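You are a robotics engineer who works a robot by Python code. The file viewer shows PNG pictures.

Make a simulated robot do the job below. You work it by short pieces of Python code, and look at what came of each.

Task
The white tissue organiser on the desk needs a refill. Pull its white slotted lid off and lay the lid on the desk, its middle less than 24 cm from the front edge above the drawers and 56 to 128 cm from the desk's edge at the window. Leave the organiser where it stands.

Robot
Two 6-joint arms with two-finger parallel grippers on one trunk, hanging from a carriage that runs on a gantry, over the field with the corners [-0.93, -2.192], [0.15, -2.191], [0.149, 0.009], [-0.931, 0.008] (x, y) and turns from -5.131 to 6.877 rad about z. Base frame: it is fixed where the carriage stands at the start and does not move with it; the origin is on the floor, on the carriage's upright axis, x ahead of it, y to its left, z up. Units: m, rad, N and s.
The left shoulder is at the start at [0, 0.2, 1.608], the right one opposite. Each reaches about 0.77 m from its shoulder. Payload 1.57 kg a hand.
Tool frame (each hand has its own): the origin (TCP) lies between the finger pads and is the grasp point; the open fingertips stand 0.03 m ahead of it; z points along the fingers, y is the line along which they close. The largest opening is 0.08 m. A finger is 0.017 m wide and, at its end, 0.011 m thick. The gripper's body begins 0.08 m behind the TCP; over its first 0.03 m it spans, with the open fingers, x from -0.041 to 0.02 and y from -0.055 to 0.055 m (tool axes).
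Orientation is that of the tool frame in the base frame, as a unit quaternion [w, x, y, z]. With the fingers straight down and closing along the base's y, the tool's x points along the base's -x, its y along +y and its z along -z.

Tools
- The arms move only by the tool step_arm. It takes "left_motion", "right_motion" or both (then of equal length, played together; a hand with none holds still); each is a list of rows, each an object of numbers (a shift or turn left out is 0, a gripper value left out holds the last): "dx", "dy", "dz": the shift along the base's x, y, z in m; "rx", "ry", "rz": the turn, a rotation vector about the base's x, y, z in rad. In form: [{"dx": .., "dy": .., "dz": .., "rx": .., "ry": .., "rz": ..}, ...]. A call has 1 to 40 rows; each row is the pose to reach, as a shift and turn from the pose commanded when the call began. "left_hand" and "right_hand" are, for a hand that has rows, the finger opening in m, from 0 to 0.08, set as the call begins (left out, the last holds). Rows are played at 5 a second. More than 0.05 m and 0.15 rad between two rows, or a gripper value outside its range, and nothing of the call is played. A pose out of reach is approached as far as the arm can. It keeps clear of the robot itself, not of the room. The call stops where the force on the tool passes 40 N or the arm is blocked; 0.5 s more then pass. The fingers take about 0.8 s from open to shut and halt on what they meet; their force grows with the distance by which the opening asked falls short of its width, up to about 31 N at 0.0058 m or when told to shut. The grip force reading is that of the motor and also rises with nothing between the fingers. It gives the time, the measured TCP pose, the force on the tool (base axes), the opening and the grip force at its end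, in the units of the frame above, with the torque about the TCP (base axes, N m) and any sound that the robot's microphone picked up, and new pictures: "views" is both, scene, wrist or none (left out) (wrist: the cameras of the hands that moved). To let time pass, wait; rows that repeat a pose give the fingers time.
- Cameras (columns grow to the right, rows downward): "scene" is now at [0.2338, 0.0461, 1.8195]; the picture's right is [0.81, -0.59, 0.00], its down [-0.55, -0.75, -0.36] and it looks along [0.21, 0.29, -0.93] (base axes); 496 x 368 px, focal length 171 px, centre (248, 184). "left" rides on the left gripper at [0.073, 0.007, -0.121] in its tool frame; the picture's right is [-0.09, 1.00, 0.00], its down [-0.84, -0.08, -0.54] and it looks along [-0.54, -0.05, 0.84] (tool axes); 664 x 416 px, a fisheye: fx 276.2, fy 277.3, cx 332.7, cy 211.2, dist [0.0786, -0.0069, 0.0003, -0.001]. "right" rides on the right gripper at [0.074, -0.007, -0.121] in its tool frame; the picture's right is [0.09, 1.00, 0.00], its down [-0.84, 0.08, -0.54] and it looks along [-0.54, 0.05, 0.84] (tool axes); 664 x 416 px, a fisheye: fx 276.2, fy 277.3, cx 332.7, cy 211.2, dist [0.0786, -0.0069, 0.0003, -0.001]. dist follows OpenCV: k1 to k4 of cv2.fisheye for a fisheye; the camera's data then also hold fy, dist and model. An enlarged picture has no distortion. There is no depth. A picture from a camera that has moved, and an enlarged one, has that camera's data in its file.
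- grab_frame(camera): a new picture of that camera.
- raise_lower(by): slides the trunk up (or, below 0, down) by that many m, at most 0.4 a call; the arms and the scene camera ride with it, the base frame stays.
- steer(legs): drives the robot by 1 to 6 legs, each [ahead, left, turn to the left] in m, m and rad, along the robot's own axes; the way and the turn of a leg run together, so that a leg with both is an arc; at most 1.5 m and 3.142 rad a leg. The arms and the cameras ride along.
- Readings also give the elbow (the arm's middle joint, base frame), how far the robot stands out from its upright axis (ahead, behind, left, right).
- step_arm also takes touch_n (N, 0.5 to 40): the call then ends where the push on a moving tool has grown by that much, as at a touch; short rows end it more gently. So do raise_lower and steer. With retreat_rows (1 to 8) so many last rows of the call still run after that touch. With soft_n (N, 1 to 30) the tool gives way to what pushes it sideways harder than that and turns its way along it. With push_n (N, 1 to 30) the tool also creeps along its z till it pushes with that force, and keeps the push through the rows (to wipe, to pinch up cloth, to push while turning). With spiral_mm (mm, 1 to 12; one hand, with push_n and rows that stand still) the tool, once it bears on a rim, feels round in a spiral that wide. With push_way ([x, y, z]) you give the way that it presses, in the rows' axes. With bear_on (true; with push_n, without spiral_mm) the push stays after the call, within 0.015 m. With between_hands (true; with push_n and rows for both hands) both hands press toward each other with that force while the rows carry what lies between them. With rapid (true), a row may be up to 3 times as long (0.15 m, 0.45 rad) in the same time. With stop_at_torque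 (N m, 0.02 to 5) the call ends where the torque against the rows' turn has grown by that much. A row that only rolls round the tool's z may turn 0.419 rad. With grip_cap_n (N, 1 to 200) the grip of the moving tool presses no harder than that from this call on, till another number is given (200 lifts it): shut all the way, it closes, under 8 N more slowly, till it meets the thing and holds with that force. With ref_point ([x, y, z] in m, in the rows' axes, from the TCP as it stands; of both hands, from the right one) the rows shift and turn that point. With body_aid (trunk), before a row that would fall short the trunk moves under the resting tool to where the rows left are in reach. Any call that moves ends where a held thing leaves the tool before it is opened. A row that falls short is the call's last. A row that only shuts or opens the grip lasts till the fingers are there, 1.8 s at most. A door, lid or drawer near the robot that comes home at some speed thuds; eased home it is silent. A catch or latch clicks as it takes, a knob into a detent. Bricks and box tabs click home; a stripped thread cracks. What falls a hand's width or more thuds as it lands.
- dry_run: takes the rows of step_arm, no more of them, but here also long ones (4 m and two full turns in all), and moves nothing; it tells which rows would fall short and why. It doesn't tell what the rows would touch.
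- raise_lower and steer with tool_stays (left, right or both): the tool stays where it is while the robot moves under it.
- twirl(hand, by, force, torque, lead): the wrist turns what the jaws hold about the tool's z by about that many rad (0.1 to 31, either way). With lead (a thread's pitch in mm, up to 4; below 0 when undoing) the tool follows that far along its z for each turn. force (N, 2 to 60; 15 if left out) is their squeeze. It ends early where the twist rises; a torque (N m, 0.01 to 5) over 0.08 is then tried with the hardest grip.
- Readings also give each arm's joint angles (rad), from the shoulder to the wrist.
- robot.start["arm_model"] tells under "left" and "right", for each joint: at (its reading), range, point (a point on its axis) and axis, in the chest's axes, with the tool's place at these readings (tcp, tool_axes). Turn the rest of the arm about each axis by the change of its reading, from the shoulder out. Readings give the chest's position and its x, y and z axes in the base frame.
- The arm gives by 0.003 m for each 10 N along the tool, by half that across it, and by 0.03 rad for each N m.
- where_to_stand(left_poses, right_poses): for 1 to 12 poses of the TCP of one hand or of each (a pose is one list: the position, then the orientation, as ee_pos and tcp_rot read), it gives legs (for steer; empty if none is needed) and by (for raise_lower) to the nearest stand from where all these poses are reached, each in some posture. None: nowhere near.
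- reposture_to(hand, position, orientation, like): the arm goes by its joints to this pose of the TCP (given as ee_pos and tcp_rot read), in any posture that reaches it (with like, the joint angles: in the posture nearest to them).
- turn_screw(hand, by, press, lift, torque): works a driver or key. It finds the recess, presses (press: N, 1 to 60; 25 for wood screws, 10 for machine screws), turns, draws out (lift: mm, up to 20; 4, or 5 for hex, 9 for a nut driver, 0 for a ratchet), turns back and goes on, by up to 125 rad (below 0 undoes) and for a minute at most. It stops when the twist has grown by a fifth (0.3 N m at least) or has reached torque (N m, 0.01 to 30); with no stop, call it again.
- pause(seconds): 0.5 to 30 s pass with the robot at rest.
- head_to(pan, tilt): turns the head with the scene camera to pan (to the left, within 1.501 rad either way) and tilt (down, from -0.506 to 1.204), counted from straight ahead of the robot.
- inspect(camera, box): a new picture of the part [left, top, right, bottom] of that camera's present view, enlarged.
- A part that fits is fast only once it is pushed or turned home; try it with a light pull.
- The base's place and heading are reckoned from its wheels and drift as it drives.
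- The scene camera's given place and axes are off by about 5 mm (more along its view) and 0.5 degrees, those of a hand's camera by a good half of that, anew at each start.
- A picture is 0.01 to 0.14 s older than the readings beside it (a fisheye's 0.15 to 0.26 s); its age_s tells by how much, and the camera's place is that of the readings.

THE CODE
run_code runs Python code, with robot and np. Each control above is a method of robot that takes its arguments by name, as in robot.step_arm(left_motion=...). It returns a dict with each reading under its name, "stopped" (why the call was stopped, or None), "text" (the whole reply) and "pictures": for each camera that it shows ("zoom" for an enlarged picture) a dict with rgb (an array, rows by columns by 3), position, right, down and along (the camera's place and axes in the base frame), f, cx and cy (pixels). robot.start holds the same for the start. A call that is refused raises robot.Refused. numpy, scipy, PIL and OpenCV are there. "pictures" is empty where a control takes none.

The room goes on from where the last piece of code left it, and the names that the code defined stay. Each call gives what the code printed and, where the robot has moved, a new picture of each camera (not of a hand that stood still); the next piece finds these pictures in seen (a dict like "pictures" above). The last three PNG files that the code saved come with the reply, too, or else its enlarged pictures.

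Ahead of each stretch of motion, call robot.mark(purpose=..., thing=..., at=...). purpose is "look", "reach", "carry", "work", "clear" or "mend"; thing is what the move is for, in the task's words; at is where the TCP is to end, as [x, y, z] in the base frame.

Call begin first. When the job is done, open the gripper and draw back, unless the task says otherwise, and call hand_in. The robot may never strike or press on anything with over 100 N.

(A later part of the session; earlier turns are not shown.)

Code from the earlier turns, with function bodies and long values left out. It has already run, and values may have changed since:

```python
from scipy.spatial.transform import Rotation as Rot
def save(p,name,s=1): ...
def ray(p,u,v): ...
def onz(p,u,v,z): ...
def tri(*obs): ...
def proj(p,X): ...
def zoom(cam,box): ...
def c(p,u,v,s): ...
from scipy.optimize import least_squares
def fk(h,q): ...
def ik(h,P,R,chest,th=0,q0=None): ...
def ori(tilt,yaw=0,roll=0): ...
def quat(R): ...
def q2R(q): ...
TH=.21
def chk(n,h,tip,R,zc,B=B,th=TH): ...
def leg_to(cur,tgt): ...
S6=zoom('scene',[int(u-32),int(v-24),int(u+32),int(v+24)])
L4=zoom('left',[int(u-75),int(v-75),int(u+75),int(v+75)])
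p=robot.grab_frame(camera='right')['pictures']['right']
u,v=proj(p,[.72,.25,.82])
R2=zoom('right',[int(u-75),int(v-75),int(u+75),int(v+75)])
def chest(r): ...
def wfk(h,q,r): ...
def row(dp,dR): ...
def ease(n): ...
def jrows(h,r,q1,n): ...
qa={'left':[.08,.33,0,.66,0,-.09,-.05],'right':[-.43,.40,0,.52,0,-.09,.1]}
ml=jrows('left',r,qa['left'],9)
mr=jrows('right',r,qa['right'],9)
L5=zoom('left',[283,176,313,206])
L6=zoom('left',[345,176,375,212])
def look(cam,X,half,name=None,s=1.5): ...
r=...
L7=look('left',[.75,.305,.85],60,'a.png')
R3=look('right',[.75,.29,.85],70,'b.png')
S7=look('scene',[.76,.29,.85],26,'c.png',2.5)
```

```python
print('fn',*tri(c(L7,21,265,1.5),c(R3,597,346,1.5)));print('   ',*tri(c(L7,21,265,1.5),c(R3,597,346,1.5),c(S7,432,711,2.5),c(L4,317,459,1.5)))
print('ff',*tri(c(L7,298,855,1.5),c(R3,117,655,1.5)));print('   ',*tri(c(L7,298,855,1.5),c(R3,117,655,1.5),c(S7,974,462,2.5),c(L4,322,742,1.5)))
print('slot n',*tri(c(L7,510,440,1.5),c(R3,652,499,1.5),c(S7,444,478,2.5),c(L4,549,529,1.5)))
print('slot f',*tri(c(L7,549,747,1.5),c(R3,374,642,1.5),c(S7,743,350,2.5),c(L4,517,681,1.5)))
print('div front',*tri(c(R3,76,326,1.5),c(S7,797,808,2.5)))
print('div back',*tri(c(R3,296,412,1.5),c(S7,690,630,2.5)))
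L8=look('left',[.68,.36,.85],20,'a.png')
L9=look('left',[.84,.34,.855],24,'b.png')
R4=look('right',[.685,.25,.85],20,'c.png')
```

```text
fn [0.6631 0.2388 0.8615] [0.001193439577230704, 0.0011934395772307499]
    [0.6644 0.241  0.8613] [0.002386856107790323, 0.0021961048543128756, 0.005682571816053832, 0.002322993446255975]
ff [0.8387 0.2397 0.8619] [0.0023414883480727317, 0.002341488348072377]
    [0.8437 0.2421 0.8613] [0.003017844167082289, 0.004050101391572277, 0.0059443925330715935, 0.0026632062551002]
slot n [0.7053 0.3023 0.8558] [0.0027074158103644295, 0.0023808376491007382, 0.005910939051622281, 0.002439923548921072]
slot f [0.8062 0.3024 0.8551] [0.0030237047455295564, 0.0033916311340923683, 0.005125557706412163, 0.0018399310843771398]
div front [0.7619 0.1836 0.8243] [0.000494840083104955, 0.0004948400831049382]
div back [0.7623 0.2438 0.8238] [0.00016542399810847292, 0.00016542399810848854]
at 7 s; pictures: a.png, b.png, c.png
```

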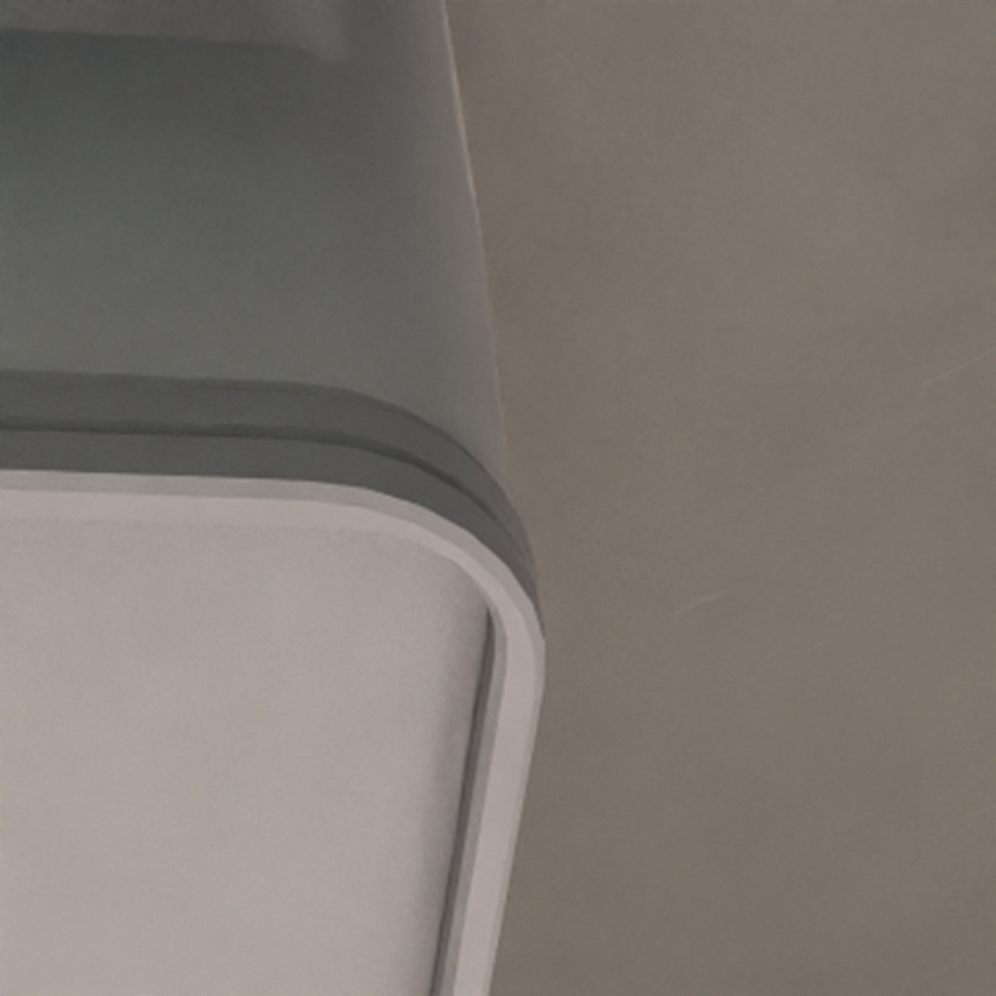

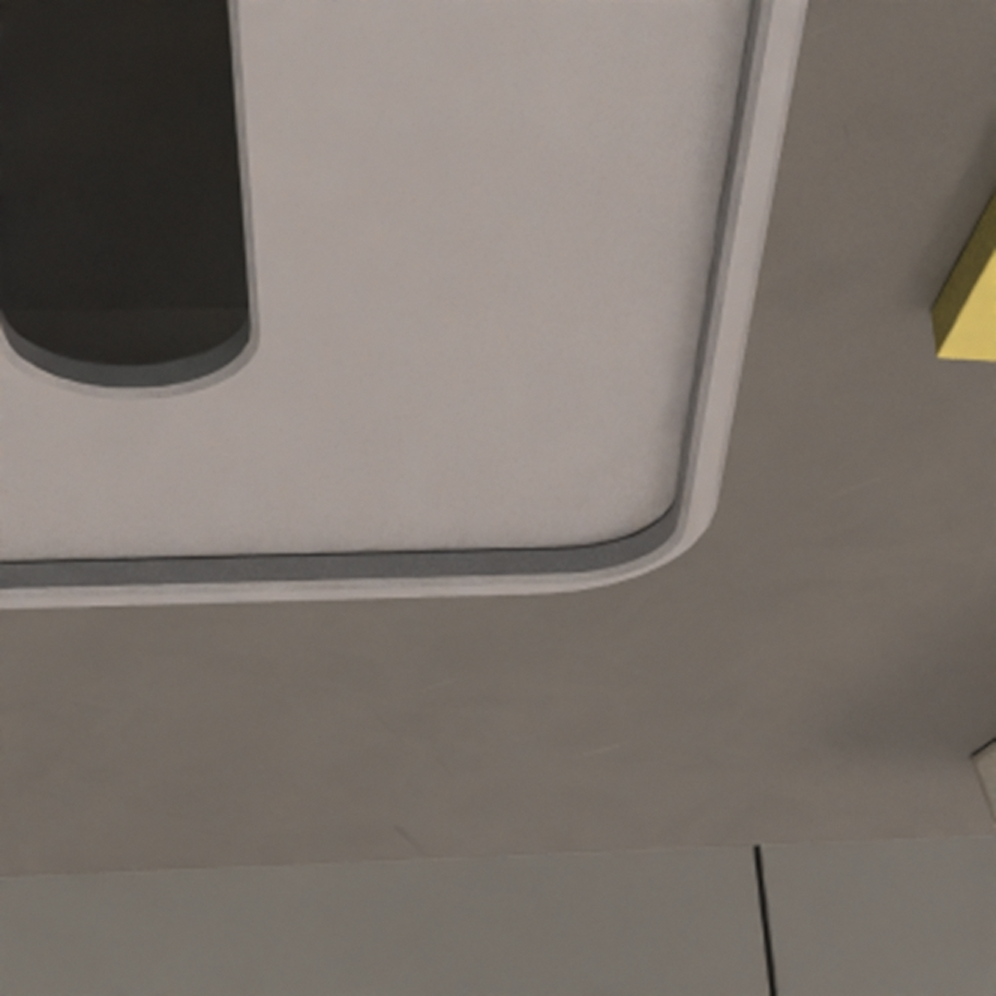

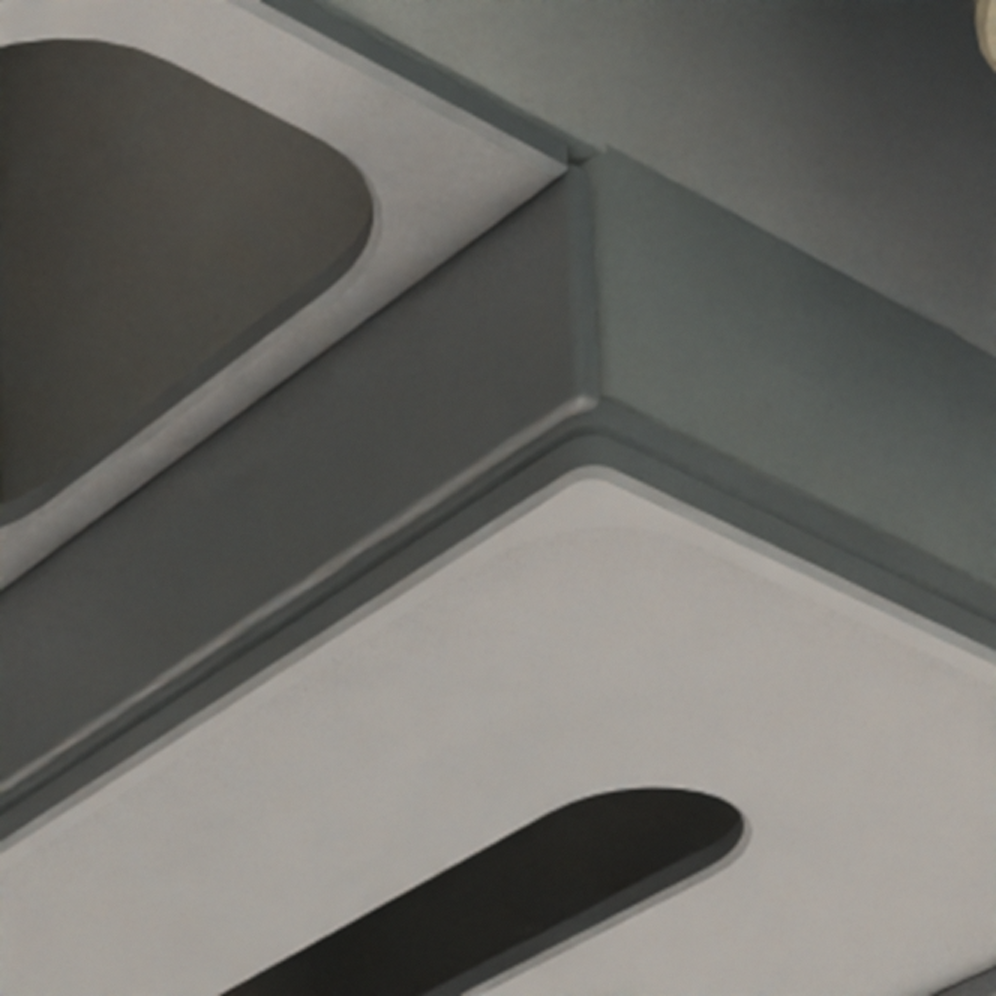

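```python
Rx=lambda a:Rot.from_euler('x',a).as_matrix()
RL=Rx(.14)@ori(.88);RR=ori(1.03,.59)
cp,cR=chest(r);th=np.arctan2(cR[1,0],cR[0,0]);ZC=1.228;DZ=cp[2]-ZC;print(th,DZ)
qL=chk('pre','left',[.752,.334,.895],RL,ZC,cp[:2],th)
qR=chk('pre','right',[.748,.187,.868],RR,ZC,cp[:2],th)
chk('G','left',[.762,.339,.856],RL,ZC,cp[:2],th);chk('up','left',[.762,.339,.90],RL,ZC,cp[:2],th)
chk('G','right',[.76,.195,.833],RR,ZC,cp[:2],th)
def crows(h,r,P,R,n,lift=0):
    p0=np.array(r[h+'_ee_pos']);R0=q2R(r[h+'_tcp_rot']);rv=Rot.from_matrix(R@R0.T).as_rotvec()
    return [row((np.array(P)-p0)*s+[0,0,lift*4*s*(1-s)],Rot.from_rotvec(rv*s).as_matrix()) for s in ease(n)]
PL=np.array([.752,.334,.895+DZ])-.03*RL[:,2];PR=np.array([.748,.187,.868+DZ])-.03*RR[:,2]
ml=crows('left',r,PL,RL,9);mr=crows('right',r,PR,RR,9)
print(PL,PR)
print(robot.dry_run(left_motion=ml,right_motion=mr)['text'])
```

```text
0.20584816208708534 0.23049999999999993
pre left tcp [0.7289 0.3313 0.9139] zc 1.228 [ 0.0376  0.7403  1.0941  0.1224 -0.9539 -0.3334] 0.0
pre right tcp [0.7266 0.1727 0.8834] zc 1.228 [-0.3882  0.7075  0.9191 -0.0062 -0.5965  0.0073] 0.0
G left tcp [0.7389 0.3363 0.8749] zc 1.228 [ 0.0428  0.7925  0.8257  0.154  -0.7404 -0.3798] 0.0
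up left tcp [0.7389 0.3363 0.9189] zc 1.228 [ 0.0428  0.7923  1.0117  0.13   -0.9244 -0.3443] 0.0
G right tcp [0.7386 0.1807 0.8484] zc 1.228 [-0.388   0.9195  0.3264 -0.0156 -0.2158  0.0173] 0.0
[0.7289 0.3313 1.1444] [0.7266 0.1727 1.1139]
left hand would fall short: row 6 (row 6: joint 5 at its end (1 is at the shoulder); short by 0.026 m and 0.035 rad; another posture of the arm reaches the last pose; with body_aid the robot looks for a place from which the rows are in reach)
at 7 s; pictures: scene
```

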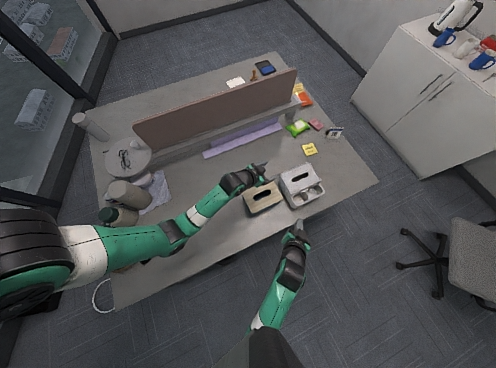

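```python
RL=Rx(.14)@ori(.92);RR=ori(1.05,.59)
ZC=1.22;DZ=cp[2]-ZC
qL=chk('pre','left',[.755,.334,.895],RL,ZC,cp[:2],th)
qR=chk('pre','right',[.750,.188,.868],RR,ZC,cp[:2],th)
ml=jrows('left',r,qL,9);mr=jrows('right',r,qR,9)
d=robot.dry_run(left_motion=ml,right_motion=mr)['text'];print(d)
if 'every row' in d:
    robot.mark(purpose='reach',thing='white slotted lid of the tissue organiser',at=[.738,.336,.875])
    r=robot.step_arm(left_motion=ml,right_motion=mr);print(r['text'])
    if not r['stopped']:
        r=robot.raise_lower(by=-float(DZ));print(r['text'])
        L10=look('left',[.73,.32,.857],125,'a.png')
        R5=look('right',[.74,.25,.845],125,'b.png')
        S8=look('scene',[.76,.29,.85],36,'c.png',2.5)
```

```text
pre left tcp [0.7311 0.3315 0.913 ] zc 1.22 [ 0.0417  0.7276  1.1196  0.1415 -0.9293 -0.3459] 0.0
pre right tcp [0.7284 0.1735 0.8829] zc 1.22 [-0.3876  0.7041  0.9408 -0.0054 -0.5949  0.0062] 0.0
every row is in reach
t: 9.0
left_ee_pos: [0.7332, 0.3333, 1.1502]
left_tcp_rot: [0.445, 0.03, 0.893, 0.062]
left_ft_force: [-0.5, -0.3, -0.3]
left_moment: [-0.02, 0.0, 0.01]
left_gripper_width: 0.0641
left_gripper_force: 0.0
left_joint angles: [0.042, 0.73, 0.0, 1.112, 0.141, -0.918, -0.344]
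left_elbow: [0.3242, 0.2562, 1.2522]
right_ee_pos: [0.7295, 0.175, 1.1207]
right_tcp_rot: [0.478, -0.253, 0.828, 0.147]
right_ft_force: [-0.3, -0.1, -0.9]
right_moment: [0.03, 0.02, 0.0]
right_gripper_width: 0.0002
right_gripper_force: 23.9
right_joint angles: [-0.386, 0.707, 0.0, 0.935, 0.005, -0.593, -0.005]
right_elbow: [0.371, -0.0689, 1.2506]
left joints allow a turn about the tool's z of: [2.618, -3.316]
right joints allow a turn about the tool's z of: [2.967, -2.967]
trunk travel left (down, up): [-0.457, 0.179]
robot x, y, heading: [0.1459, 0.0052, 0.207]
stands out: [0.678, 0.094, 0.265, 0.282]
chest position: [0.1453, 0.0039, 1.4586]
chest axes: [[0.9789, 0.2044, 0.0], [-0.2044, 0.9789, 0.0], [0.0, 0.0, 1.0]]
head pan, tilt: [0.939, 1.201]
t: 12.5
left_ee_pos: [0.7324, 0.3323, 0.9133]
left_tcp_rot: [0.446, 0.03, 0.893, 0.062]
left_ft_force: [-0.5, 0.7, 0.4]
left_moment: [0.01, 0.01, 0.01]
left_gripper_width: 0.0641
left_gripper_force: 0.1
left_joint angles: [0.04, 0.73, 0.0, 1.115, 0.14, -0.923, -0.34]
left_elbow: [0.3247, 0.2544, 1.0162]
right_ee_pos: [0.7288, 0.1743, 0.8832]
right_tcp_rot: [0.479, -0.252, 0.828, 0.147]
right_ft_force: [-0.1, 0.2, 0.4]
right_moment: [-0.01, -0.01, -0.02]
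right_gripper_width: 0.0002
right_gripper_force: 24.4
right_joint angles: [-0.384, 0.705, 0.0, 0.942, 0.007, -0.597, -0.003]
right_elbow: [0.3693, -0.0698, 1.0096]
trunk travel left (down, up): [-0.219, 0.417]
robot x, y, heading: [0.1459, 0.0052, 0.207]
stands out: [0.679, 0.094, 0.265, 0.282]
chest position: [0.1465, 0.0044, 1.2189]
chest axes: [[0.9789, 0.2044, 0.0001], [-0.2044, 0.9789, 0.0], [-0.0001, 0.0, 1.0]]
head pan, tilt: [0.939, 1.201]
at 13 s; pictures: scene, right, left, a.png, b.png, c.png
```

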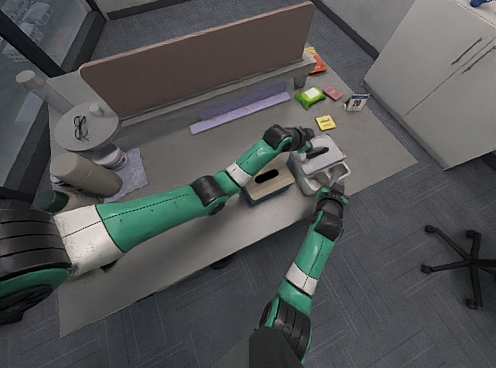

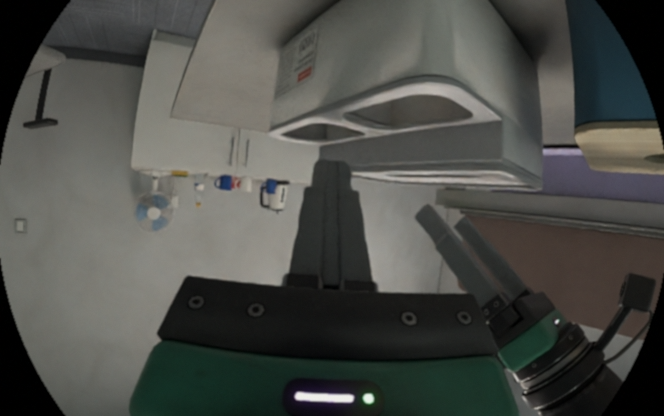

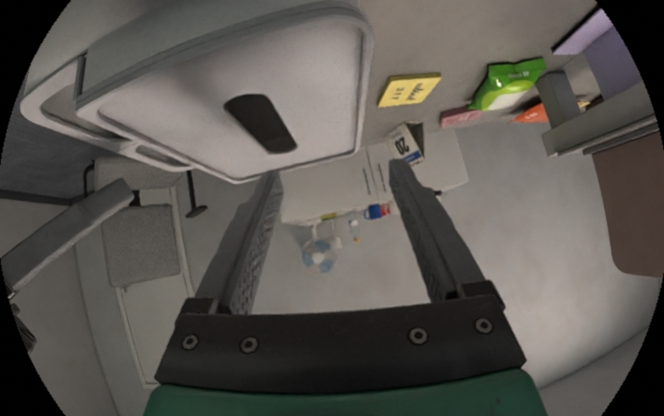

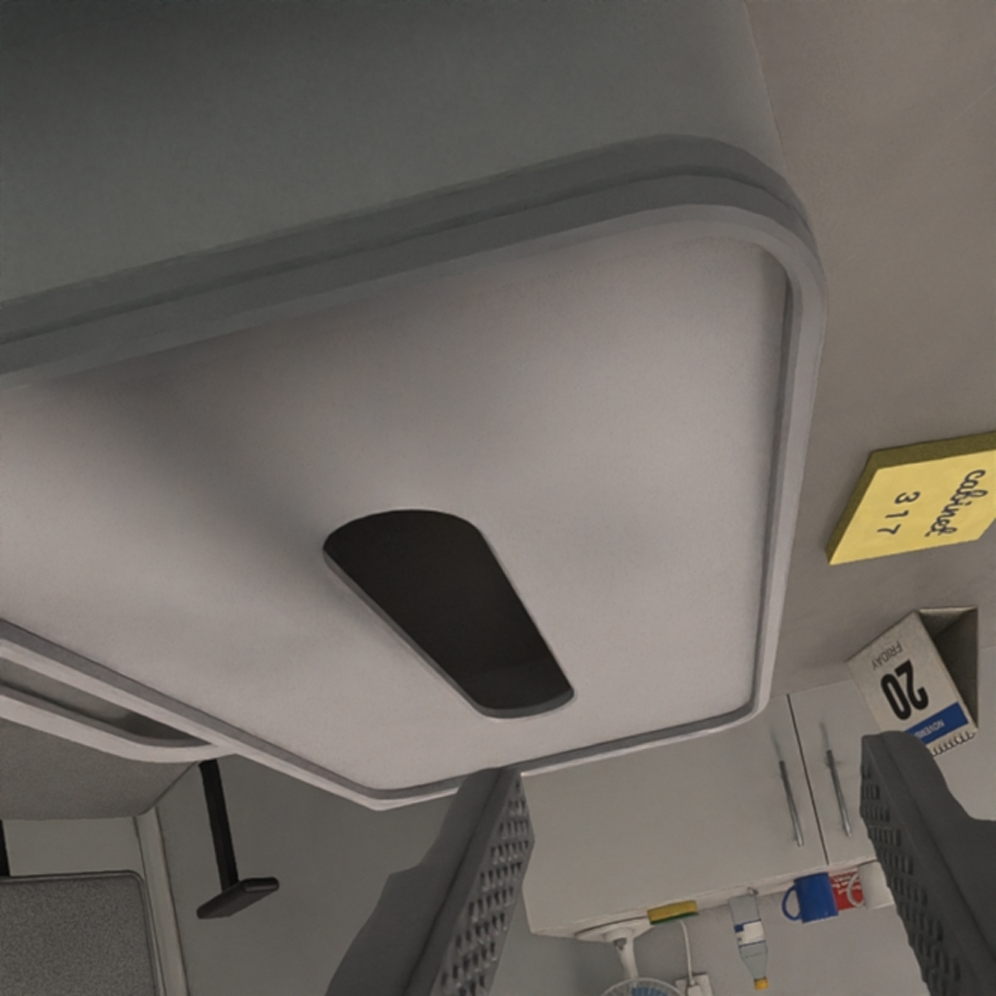

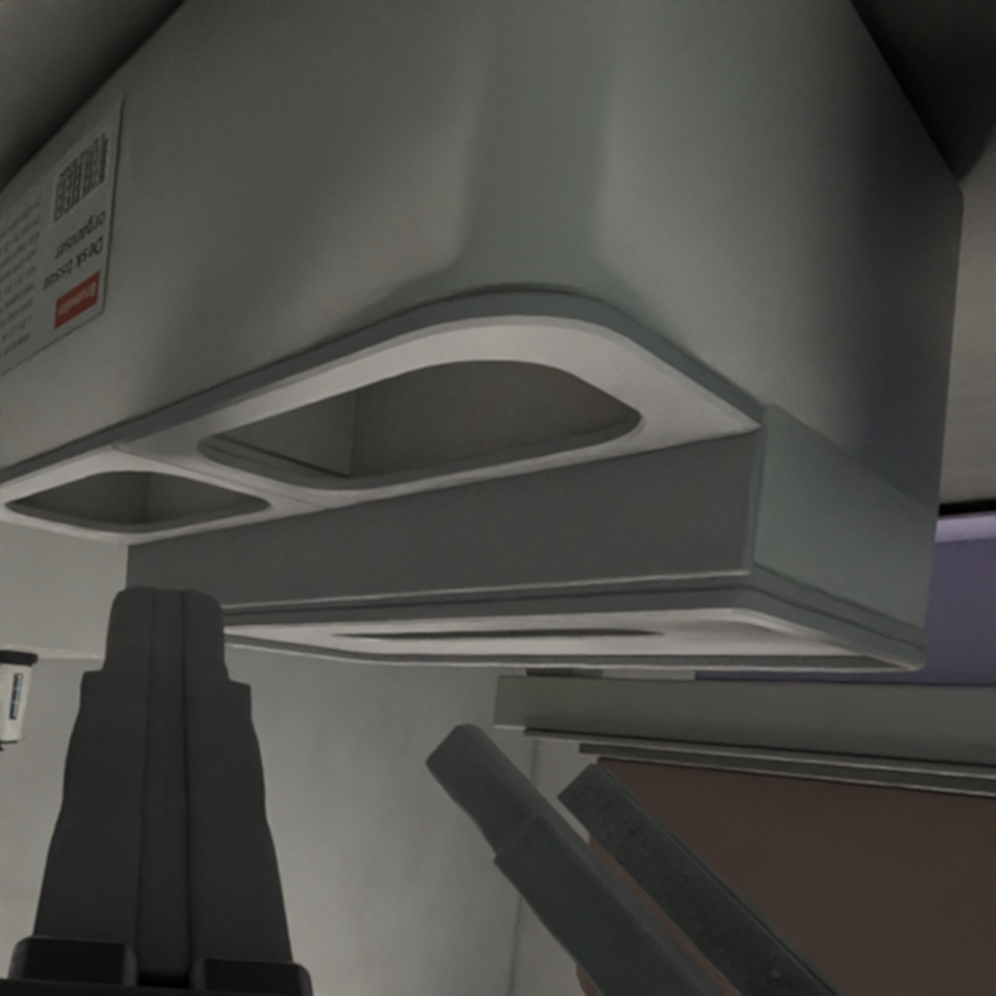

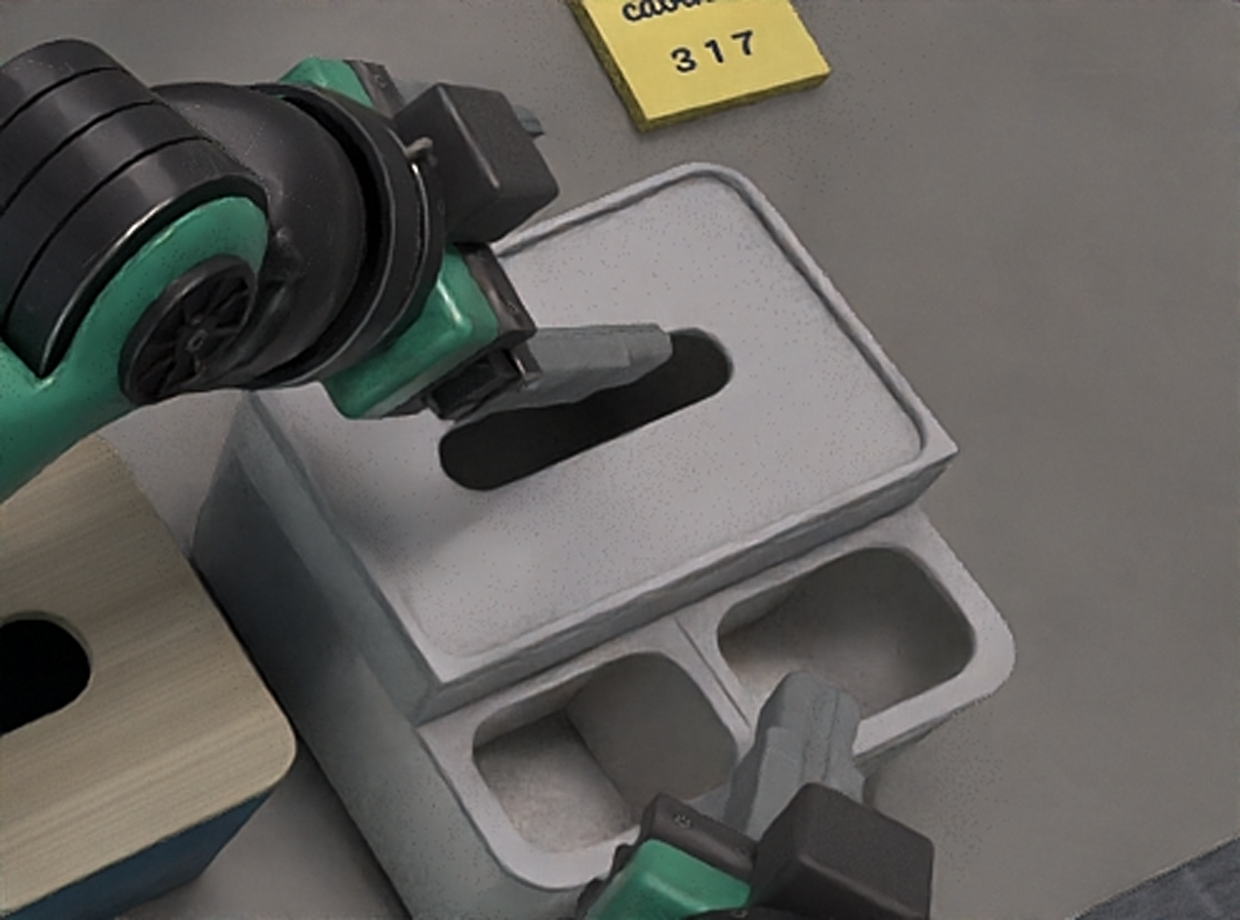

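```python
rP=r
L11=zoom('left',[50,40,160,150]);save(L11,'a.png',1.5)
L12=zoom('left',[245,100,425,240]);save(L12,'b.png',1.5)
R6=zoom('right',[395,150,515,250]);save(R6,'c.png',1.5)
```

```text
at 13 s; pictures: a.png, b.png, c.png
```

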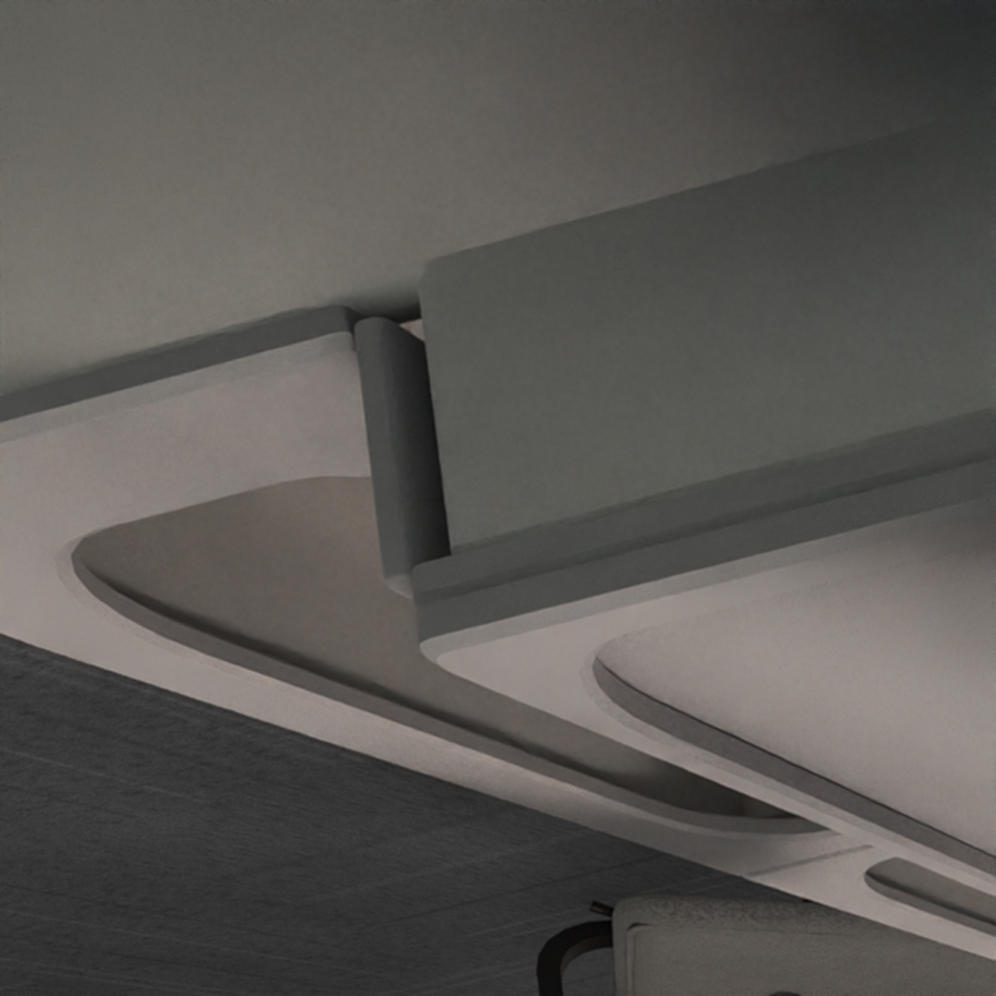

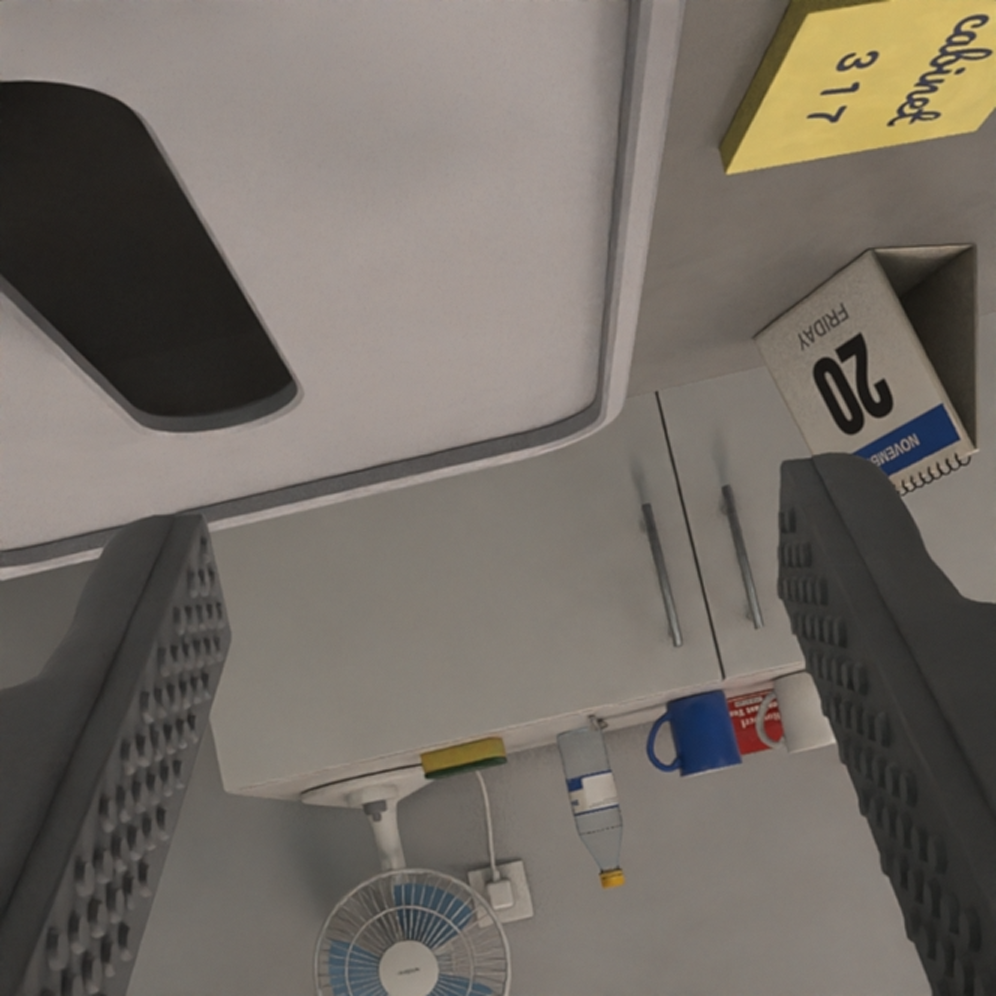

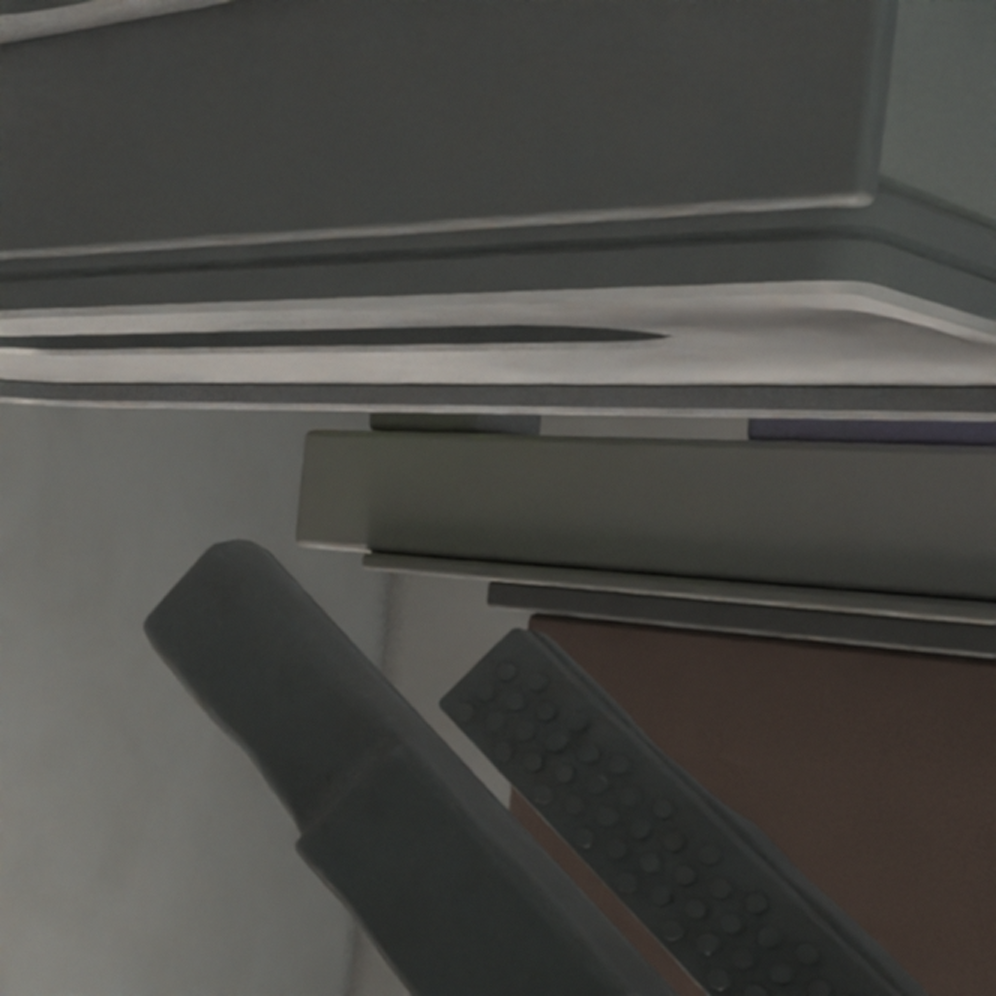

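```python
def adj(p,x):
    M=np.array([p['right'],p['down'],p['along']]).T
    M2=M@Rot.from_rotvec(x[3:]).as_matrix();q=dict(p)
    q['position']=np.array(p['position'])+M@x[:3];q['right'],q['down'],q['along']=M2.T
    return q
O={'fn':[('l',L7,23,263),('r',R3,597,346),('s',S7,432,711),('l',L4,318,460),('l',L11,428,648),('r',R5,739,609),('s',S8,443,683)],
'ff':[('l',L7,299,854),('r',R3,118,655),('s',S7,974,462),('l',L4,323,741),('l',L10,377,810),('s',S8,958,451)],
'sn':[('l',L7,510,440),('r',R3,652,499),('s',S7,444,478),('l',L4,549,529),('s',S8,443,468)],
'sf':[('l',L7,549,747),('r',R3,374,642),('s',S7,743,350),('l',L4,517,681),('s',S8,729,351)],
'df':[('r',R3,76,326),('s',S7,797,808),('r',R5,115,447)],
'bn':[('r',R4,567,171),('r',R5,760,427),('l',L11,352,340),('l',L4,313,360),('s',S8,414,726)],
'note':[('l',L7,926,733),('l',L12,728,173),('l',L4,748,643),('s',S8,831,70)],
}
def toolpt(h,r,v): return np.array(r[h+'_ee_pos'])+q2R(r[h+'_tcp_rot'])@np.array(v)
w=.008
K=[(toolpt('left',rP,[w,-.032,.03]),[('l',L12,204,514),('r',R6,218,543)]),
(toolpt('left',rP,[-w,-.032,.03]),[('l',L12,231,632),('r',R6,143,626),('s',S8,662,324)]),
(toolpt('left',rP,[w,.032,.03]),[('l',L12,781,461),('r',R6,517,628)]),
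(toolpt('left',rP,[-w,.032,.03]),[('l',L12,778,582),('r',R6,438,703)]),
(toolpt('right',rP,[w,0,.03]),[('r',R5,167,588)]),(toolpt('right',rP,[-w,0,.03]),[('s',S8,833,688)])]
sc={'l':1.5,'r':1.5,'s':2.5};ci={'l':0,'r':6,'s':12}
names=list(O)
def res(x,pr=False):
    out=[]
    for X,obs,n in [(x[18+3*i:21+3*i],O[n],n) for i,n in enumerate(names)]+[(a,b,'k') for a,b in K]:
        e=[]
        for cam,p,u,v in obs:
            o,d=ray(*c(adj(p,x[ci[cam]:ci[cam]+6]),u,v,sc[cam]));ee=np.cross(d,X-o);out+=list(ee/.0007);e.append(np.linalg.norm(ee)*1000)
        if pr: print(n,X,np.round(e,1))
    for cam in 'lrs':
        k=1 if cam=='s' else .6
        out+=list(x[ci[cam]:ci[cam]+3]/(.005*k))+list(x[ci[cam]+3:ci[cam]+6]/(.009*k))
    return np.array(out)
x0=np.r_[np.zeros(18),np.concatenate([tri(*[c(p,u,v,sc[cam]) for cam,p,u,v in O[n]])[0] for n in names])]
sol=least_squares(res,x0);res(sol.x,True);CX={k:sol.x[i:i+6] for k,i in ci.items()};print(CX)
zt=sol.x[20]
A=adj(L10,CX['l'])
print('back edge',[onz(*c(A,u,v,1.5),zt-.0007) for u,v in [(826,320),(803,490),(771,695)]])
print('slot back',[onz(*c(A,u,v,1.5),zt-.0048) for u,v in [(484,538),(525,608),(574,690)]])
print('slot front',[onz(*c(A,u,v,1.5),zt-.0048) for u,v in [(326,562),(400,636),(480,713)]])
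for u,v in [(500,166),(500,208),(500,246),(500,257)]:
    o,d=ray(*c(A,u,v,1.5));print(o+d*(sol.x[18]-.0007-o[0])/d[0])
```

```text
fn [0.6634 0.2406 0.8627] [0.5 0.8 0.3 0.7 0.7 0.2 0.3]
ff [0.8414 0.241  0.8633] [0.3 0.2 0.4 0.2 0.5 0.4]
sn [0.7025 0.301  0.859 ] [0.1 0.3 0.5 0.7 0.6]
sf [0.8034 0.3007 0.8579] [0.3 0.2 0.4 0.6 0.3]
df [0.7532 0.1773 0.8353] [0.1 0.3 0.2]
bn [0.6628 0.2386 0.8348] [0.4 0.2 0.6 0.9 0.4]
note [0.9833 0.4231 0.7595] [0.5 0.7 0.4 0.1]
k [0.7516 0.304  0.8847] [0.8 4. ]
k [0.7612 0.3022 0.8974] [0.7 3.6 0.5]
k [0.7515 0.3674 0.8935] [1.4 2.8]
k [0.7611 0.3656 0.9062] [1.4 2.5]
k [0.7471 0.1866 0.8613] [1.7]
k [0.7537 0.1911 0.8752] [0.7]
{'l': array([-0.    ,  0.0008,  0.0004, -0.0002,  0.002 ,  0.0038]), 'r': array([ 0.0031,  0.0054, -0.0054, -0.001 , -0.0072, -0.003 ]), 's': array([ 0.0028,  0.0008,  0.0004, -0.0053, -0.002 ,  0.0032])}
back edge [array([0.6826, 0.3612, 0.862 ]), array([0.7177, 0.3617, 0.862 ]), array([0.8209, 0.3619, 0.862 ])]
slot back [array([0.717 , 0.3121, 0.8579]), array([0.7436, 0.3121, 0.8579]), array([0.7928, 0.3123, 0.8579])]
slot front [array([0.7132, 0.2885, 0.8579]), array([0.7429, 0.2882, 0.8579]), array([0.7935, 0.2883, 0.8579])]
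[0.6627 0.3303 0.8548]
[0.6627 0.3295 0.8588]
[0.6627 0.3288 0.8623]
[0.6627 0.3286 0.8634]
at 13 s; pictures: none, as the robot has not moved
```

```python
def ony(p,u,v,y):
    o,d=ray(p,u,v); return o+d*(y-o[1])/d[1]
A=adj(R6,CX['r'])
print('outer low',ony(*c(A,517,628,1.5),.3674),'outer up',ony(*c(A,438,703,1.5),.3656))
print('inner low',ony(*c(A,218,543,1.5),.304),ony(*c(A,143,626,1.5),.3022))
print('back rim top',ony(*c(A,517,414,1.5),.361),ony(*c(A,990,421,1.5),.361))
A=adj(L12,CX['l'])
for X,obs in K[:4]:
    print((proj(A,X)+.5)*1.5-.5,obs[0][2:], (proj(adj(R6,CX['r']),X)+.5)*1.5-.5,obs[1][2:])
    Y,e=tri(c(A,*obs[0][2:],1.5),c(adj(R6,CX['r']),*obs[1][2:],1.5));print('  tool',q2R(rP['left_tcp_rot']).T@(Y-rP['left_ee_pos']),e)
```

```text
outer low [0.7484 0.3674 0.8935] outer up [0.7582 0.3656 0.9061]
inner low [0.7565 0.304  0.8846] [0.7655 0.3022 0.8966]
back rim top [0.7485 0.361  0.8625] [0.6911 0.361  0.8624]
[210.5756 511.1779] (204, 514) [250.6247 546.3125] (218, 543)
  tool [ 0.006  -0.0336  0.0331] [0.0004009439282594781, 0.00040094392825967677]
[236.8166 632.3921] (231, 632) [169.6176 635.5251] (143, 626)
  tool [-0.0095 -0.0334  0.0331] [1.2694066226115025e-05, 1.2694066226047448e-05]
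[768.3889 459.9726] (781, 461) [496.3668 625.6106] (517, 628)
  tool [0.0092 0.033  0.0278] [0.00045889277648685346, 0.0004588927764868972]
[766.7288 585.919 ] (778, 582) [419.7619 701.0702] (438, 703)
  tool [-0.0065  0.033   0.0282] [8.163585303917497e-05, 8.163585303934656e-05]
at 13 s; pictures: none, as the robot has not moved
```

```python
K[0]=(K[0][0],K[0][1][:1]);K[1]=(K[1][0],[K[1][1][0],K[1][1][2]])
sol=least_squares(res,x0);res(sol.x,True);CX={k:sol.x[i:i+6] for k,i in ci.items()};print(CX)
df=sol.x[18+12:21+12];zt=sol.x[20]
A=adj(L10,CX['l']);yb=onz(*c(A,790,575,1.5),zt-.0007)[1];ys=onz(*c(A,525,608,1.5),zt-.0048)[1];print(yb,ys)
RLc=q2R(r['left_tcp_rot']);RRc=q2R(r['right_tcp_rot'])
GL=np.array([.759,(yb+ys)/2+.0003,zt-.0068])-.03*RLc[:,2]
GR=np.array([df[0],df[1]+.014,df[2]+.003])-RRc@[w,0,.03]
print(GL,GR)
ml=crows('left',r,GL,RLc,7);mr=crows('right',r,GR,RRc,7)
d=robot.dry_run(left_motion=ml,right_motion=mr)['text'];print(d)
if 'every row' in d and abs(yb-.3617)<.002 and abs(zt-.863)<.002:
    robot.mark(purpose='reach',thing='white slotted lid (left hand) and tissue organiser (right hand)',at=[float(a) for a in GL])
    r=robot.step_arm(left_motion=ml,right_motion=mr,touch_n=6);print(r['text'])
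    L13=look('left',[.755,.337,.857],100,'a.png')
    R7=look('right',[.74,.25,.845],125,'b.png')
    S9=look('scene',[.76,.29,.85],36,'c.png',2.5)
```

```text
fn [0.665  0.2402 0.8619] [0.4 0.7 0.3 0.7 0.3 0.6 0.4]
ff [0.8427 0.2406 0.8628] [0.4 0.5 0.5 0.2 0.5 0.7]
sn [0.704  0.3007 0.8582] [0.1 0.4 0.3 0.7 0.8]
sf [0.8049 0.3004 0.8573] [0.5 0.4 0.4 0.6 0.4]
df [0.7549 0.1768 0.8344] [0.4 0.2 0.2]
bn [0.6643 0.2382 0.834 ] [0.4 0.5 0.5 0.9 0.7]
note [0.9842 0.4226 0.7593] [0.5 0.6 0.2 0. ]
k [0.7516 0.304  0.8847] [0.7]
k [0.7612 0.3022 0.8974] [0.6 1. ]
k [0.7515 0.3674 0.8935] [1.2 0.8]
k [0.7611 0.3656 0.9062] [1.3 0.6]
k [0.7471 0.1866 0.8613] [0.3]
k [0.7537 0.1911 0.8752] [1.4]
{'l': array([ 0.0002,  0.0005,  0.0012, -0.0007,  0.0006,  0.0032]), 'r': array([ 0.001 ,  0.0042, -0.0044, -0.0024, -0.0061, -0.0002]), 's': array([ 0.0033,  0.0006,  0.0018, -0.0056, -0.0007,  0.0028])}
0.3620078230251443 0.3118852428934163
[0.735  0.3347 0.873 ] [0.7367 0.1785 0.8592]
every row is in reach
t: 14.7
left_ee_pos: [0.7349, 0.3358, 0.8713]
left_tcp_rot: [0.446, 0.03, 0.893, 0.062]
left_ft_force: [-0.8, -0.5, 0.4]
left_moment: [0.0, 0.01, 0.0]
left_gripper_width: 0.0641
left_gripper_force: 0.0
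left_joint angles: [0.045, 0.735, 0.0, 0.93, 0.171, -0.745, -0.386]
left_elbow: [0.3244, 0.2582, 1.0155]
right_ee_pos: [0.7366, 0.1783, 0.8586]
right_tcp_rot: [0.479, -0.252, 0.828, 0.147]
right_ft_force: [0.1, 0.2, -0.5]
right_moment: [0.0, 0.01, -0.04]
right_gripper_width: 0.0002
right_gripper_force: 24.3
right_joint angles: [-0.382, 0.778, 0.0, 0.693, 0.014, -0.419, -0.012]
right_elbow: [0.3816, -0.0595, 1.0272]
left joints allow a turn about the tool's z of: [2.618, -3.316]
right joints allow a turn about the tool's z of: [2.967, -2.967]
trunk travel left (down, up): [-0.219, 0.417]
robot x, y, heading: [0.1459, 0.0052, 0.207]
stands out: [0.681, 0.094, 0.266, 0.282]
chest position: [0.1464, 0.0044, 1.2189]
chest axes: [[0.9789, 0.2044, 0.0], [-0.2044, 0.9789, 0.0], [0.0, 0.0, 1.0]]
head pan, tilt: [0.939, 1.201]
at 15 s; pictures: scene, right, left, a.png, b.png, c.png
```

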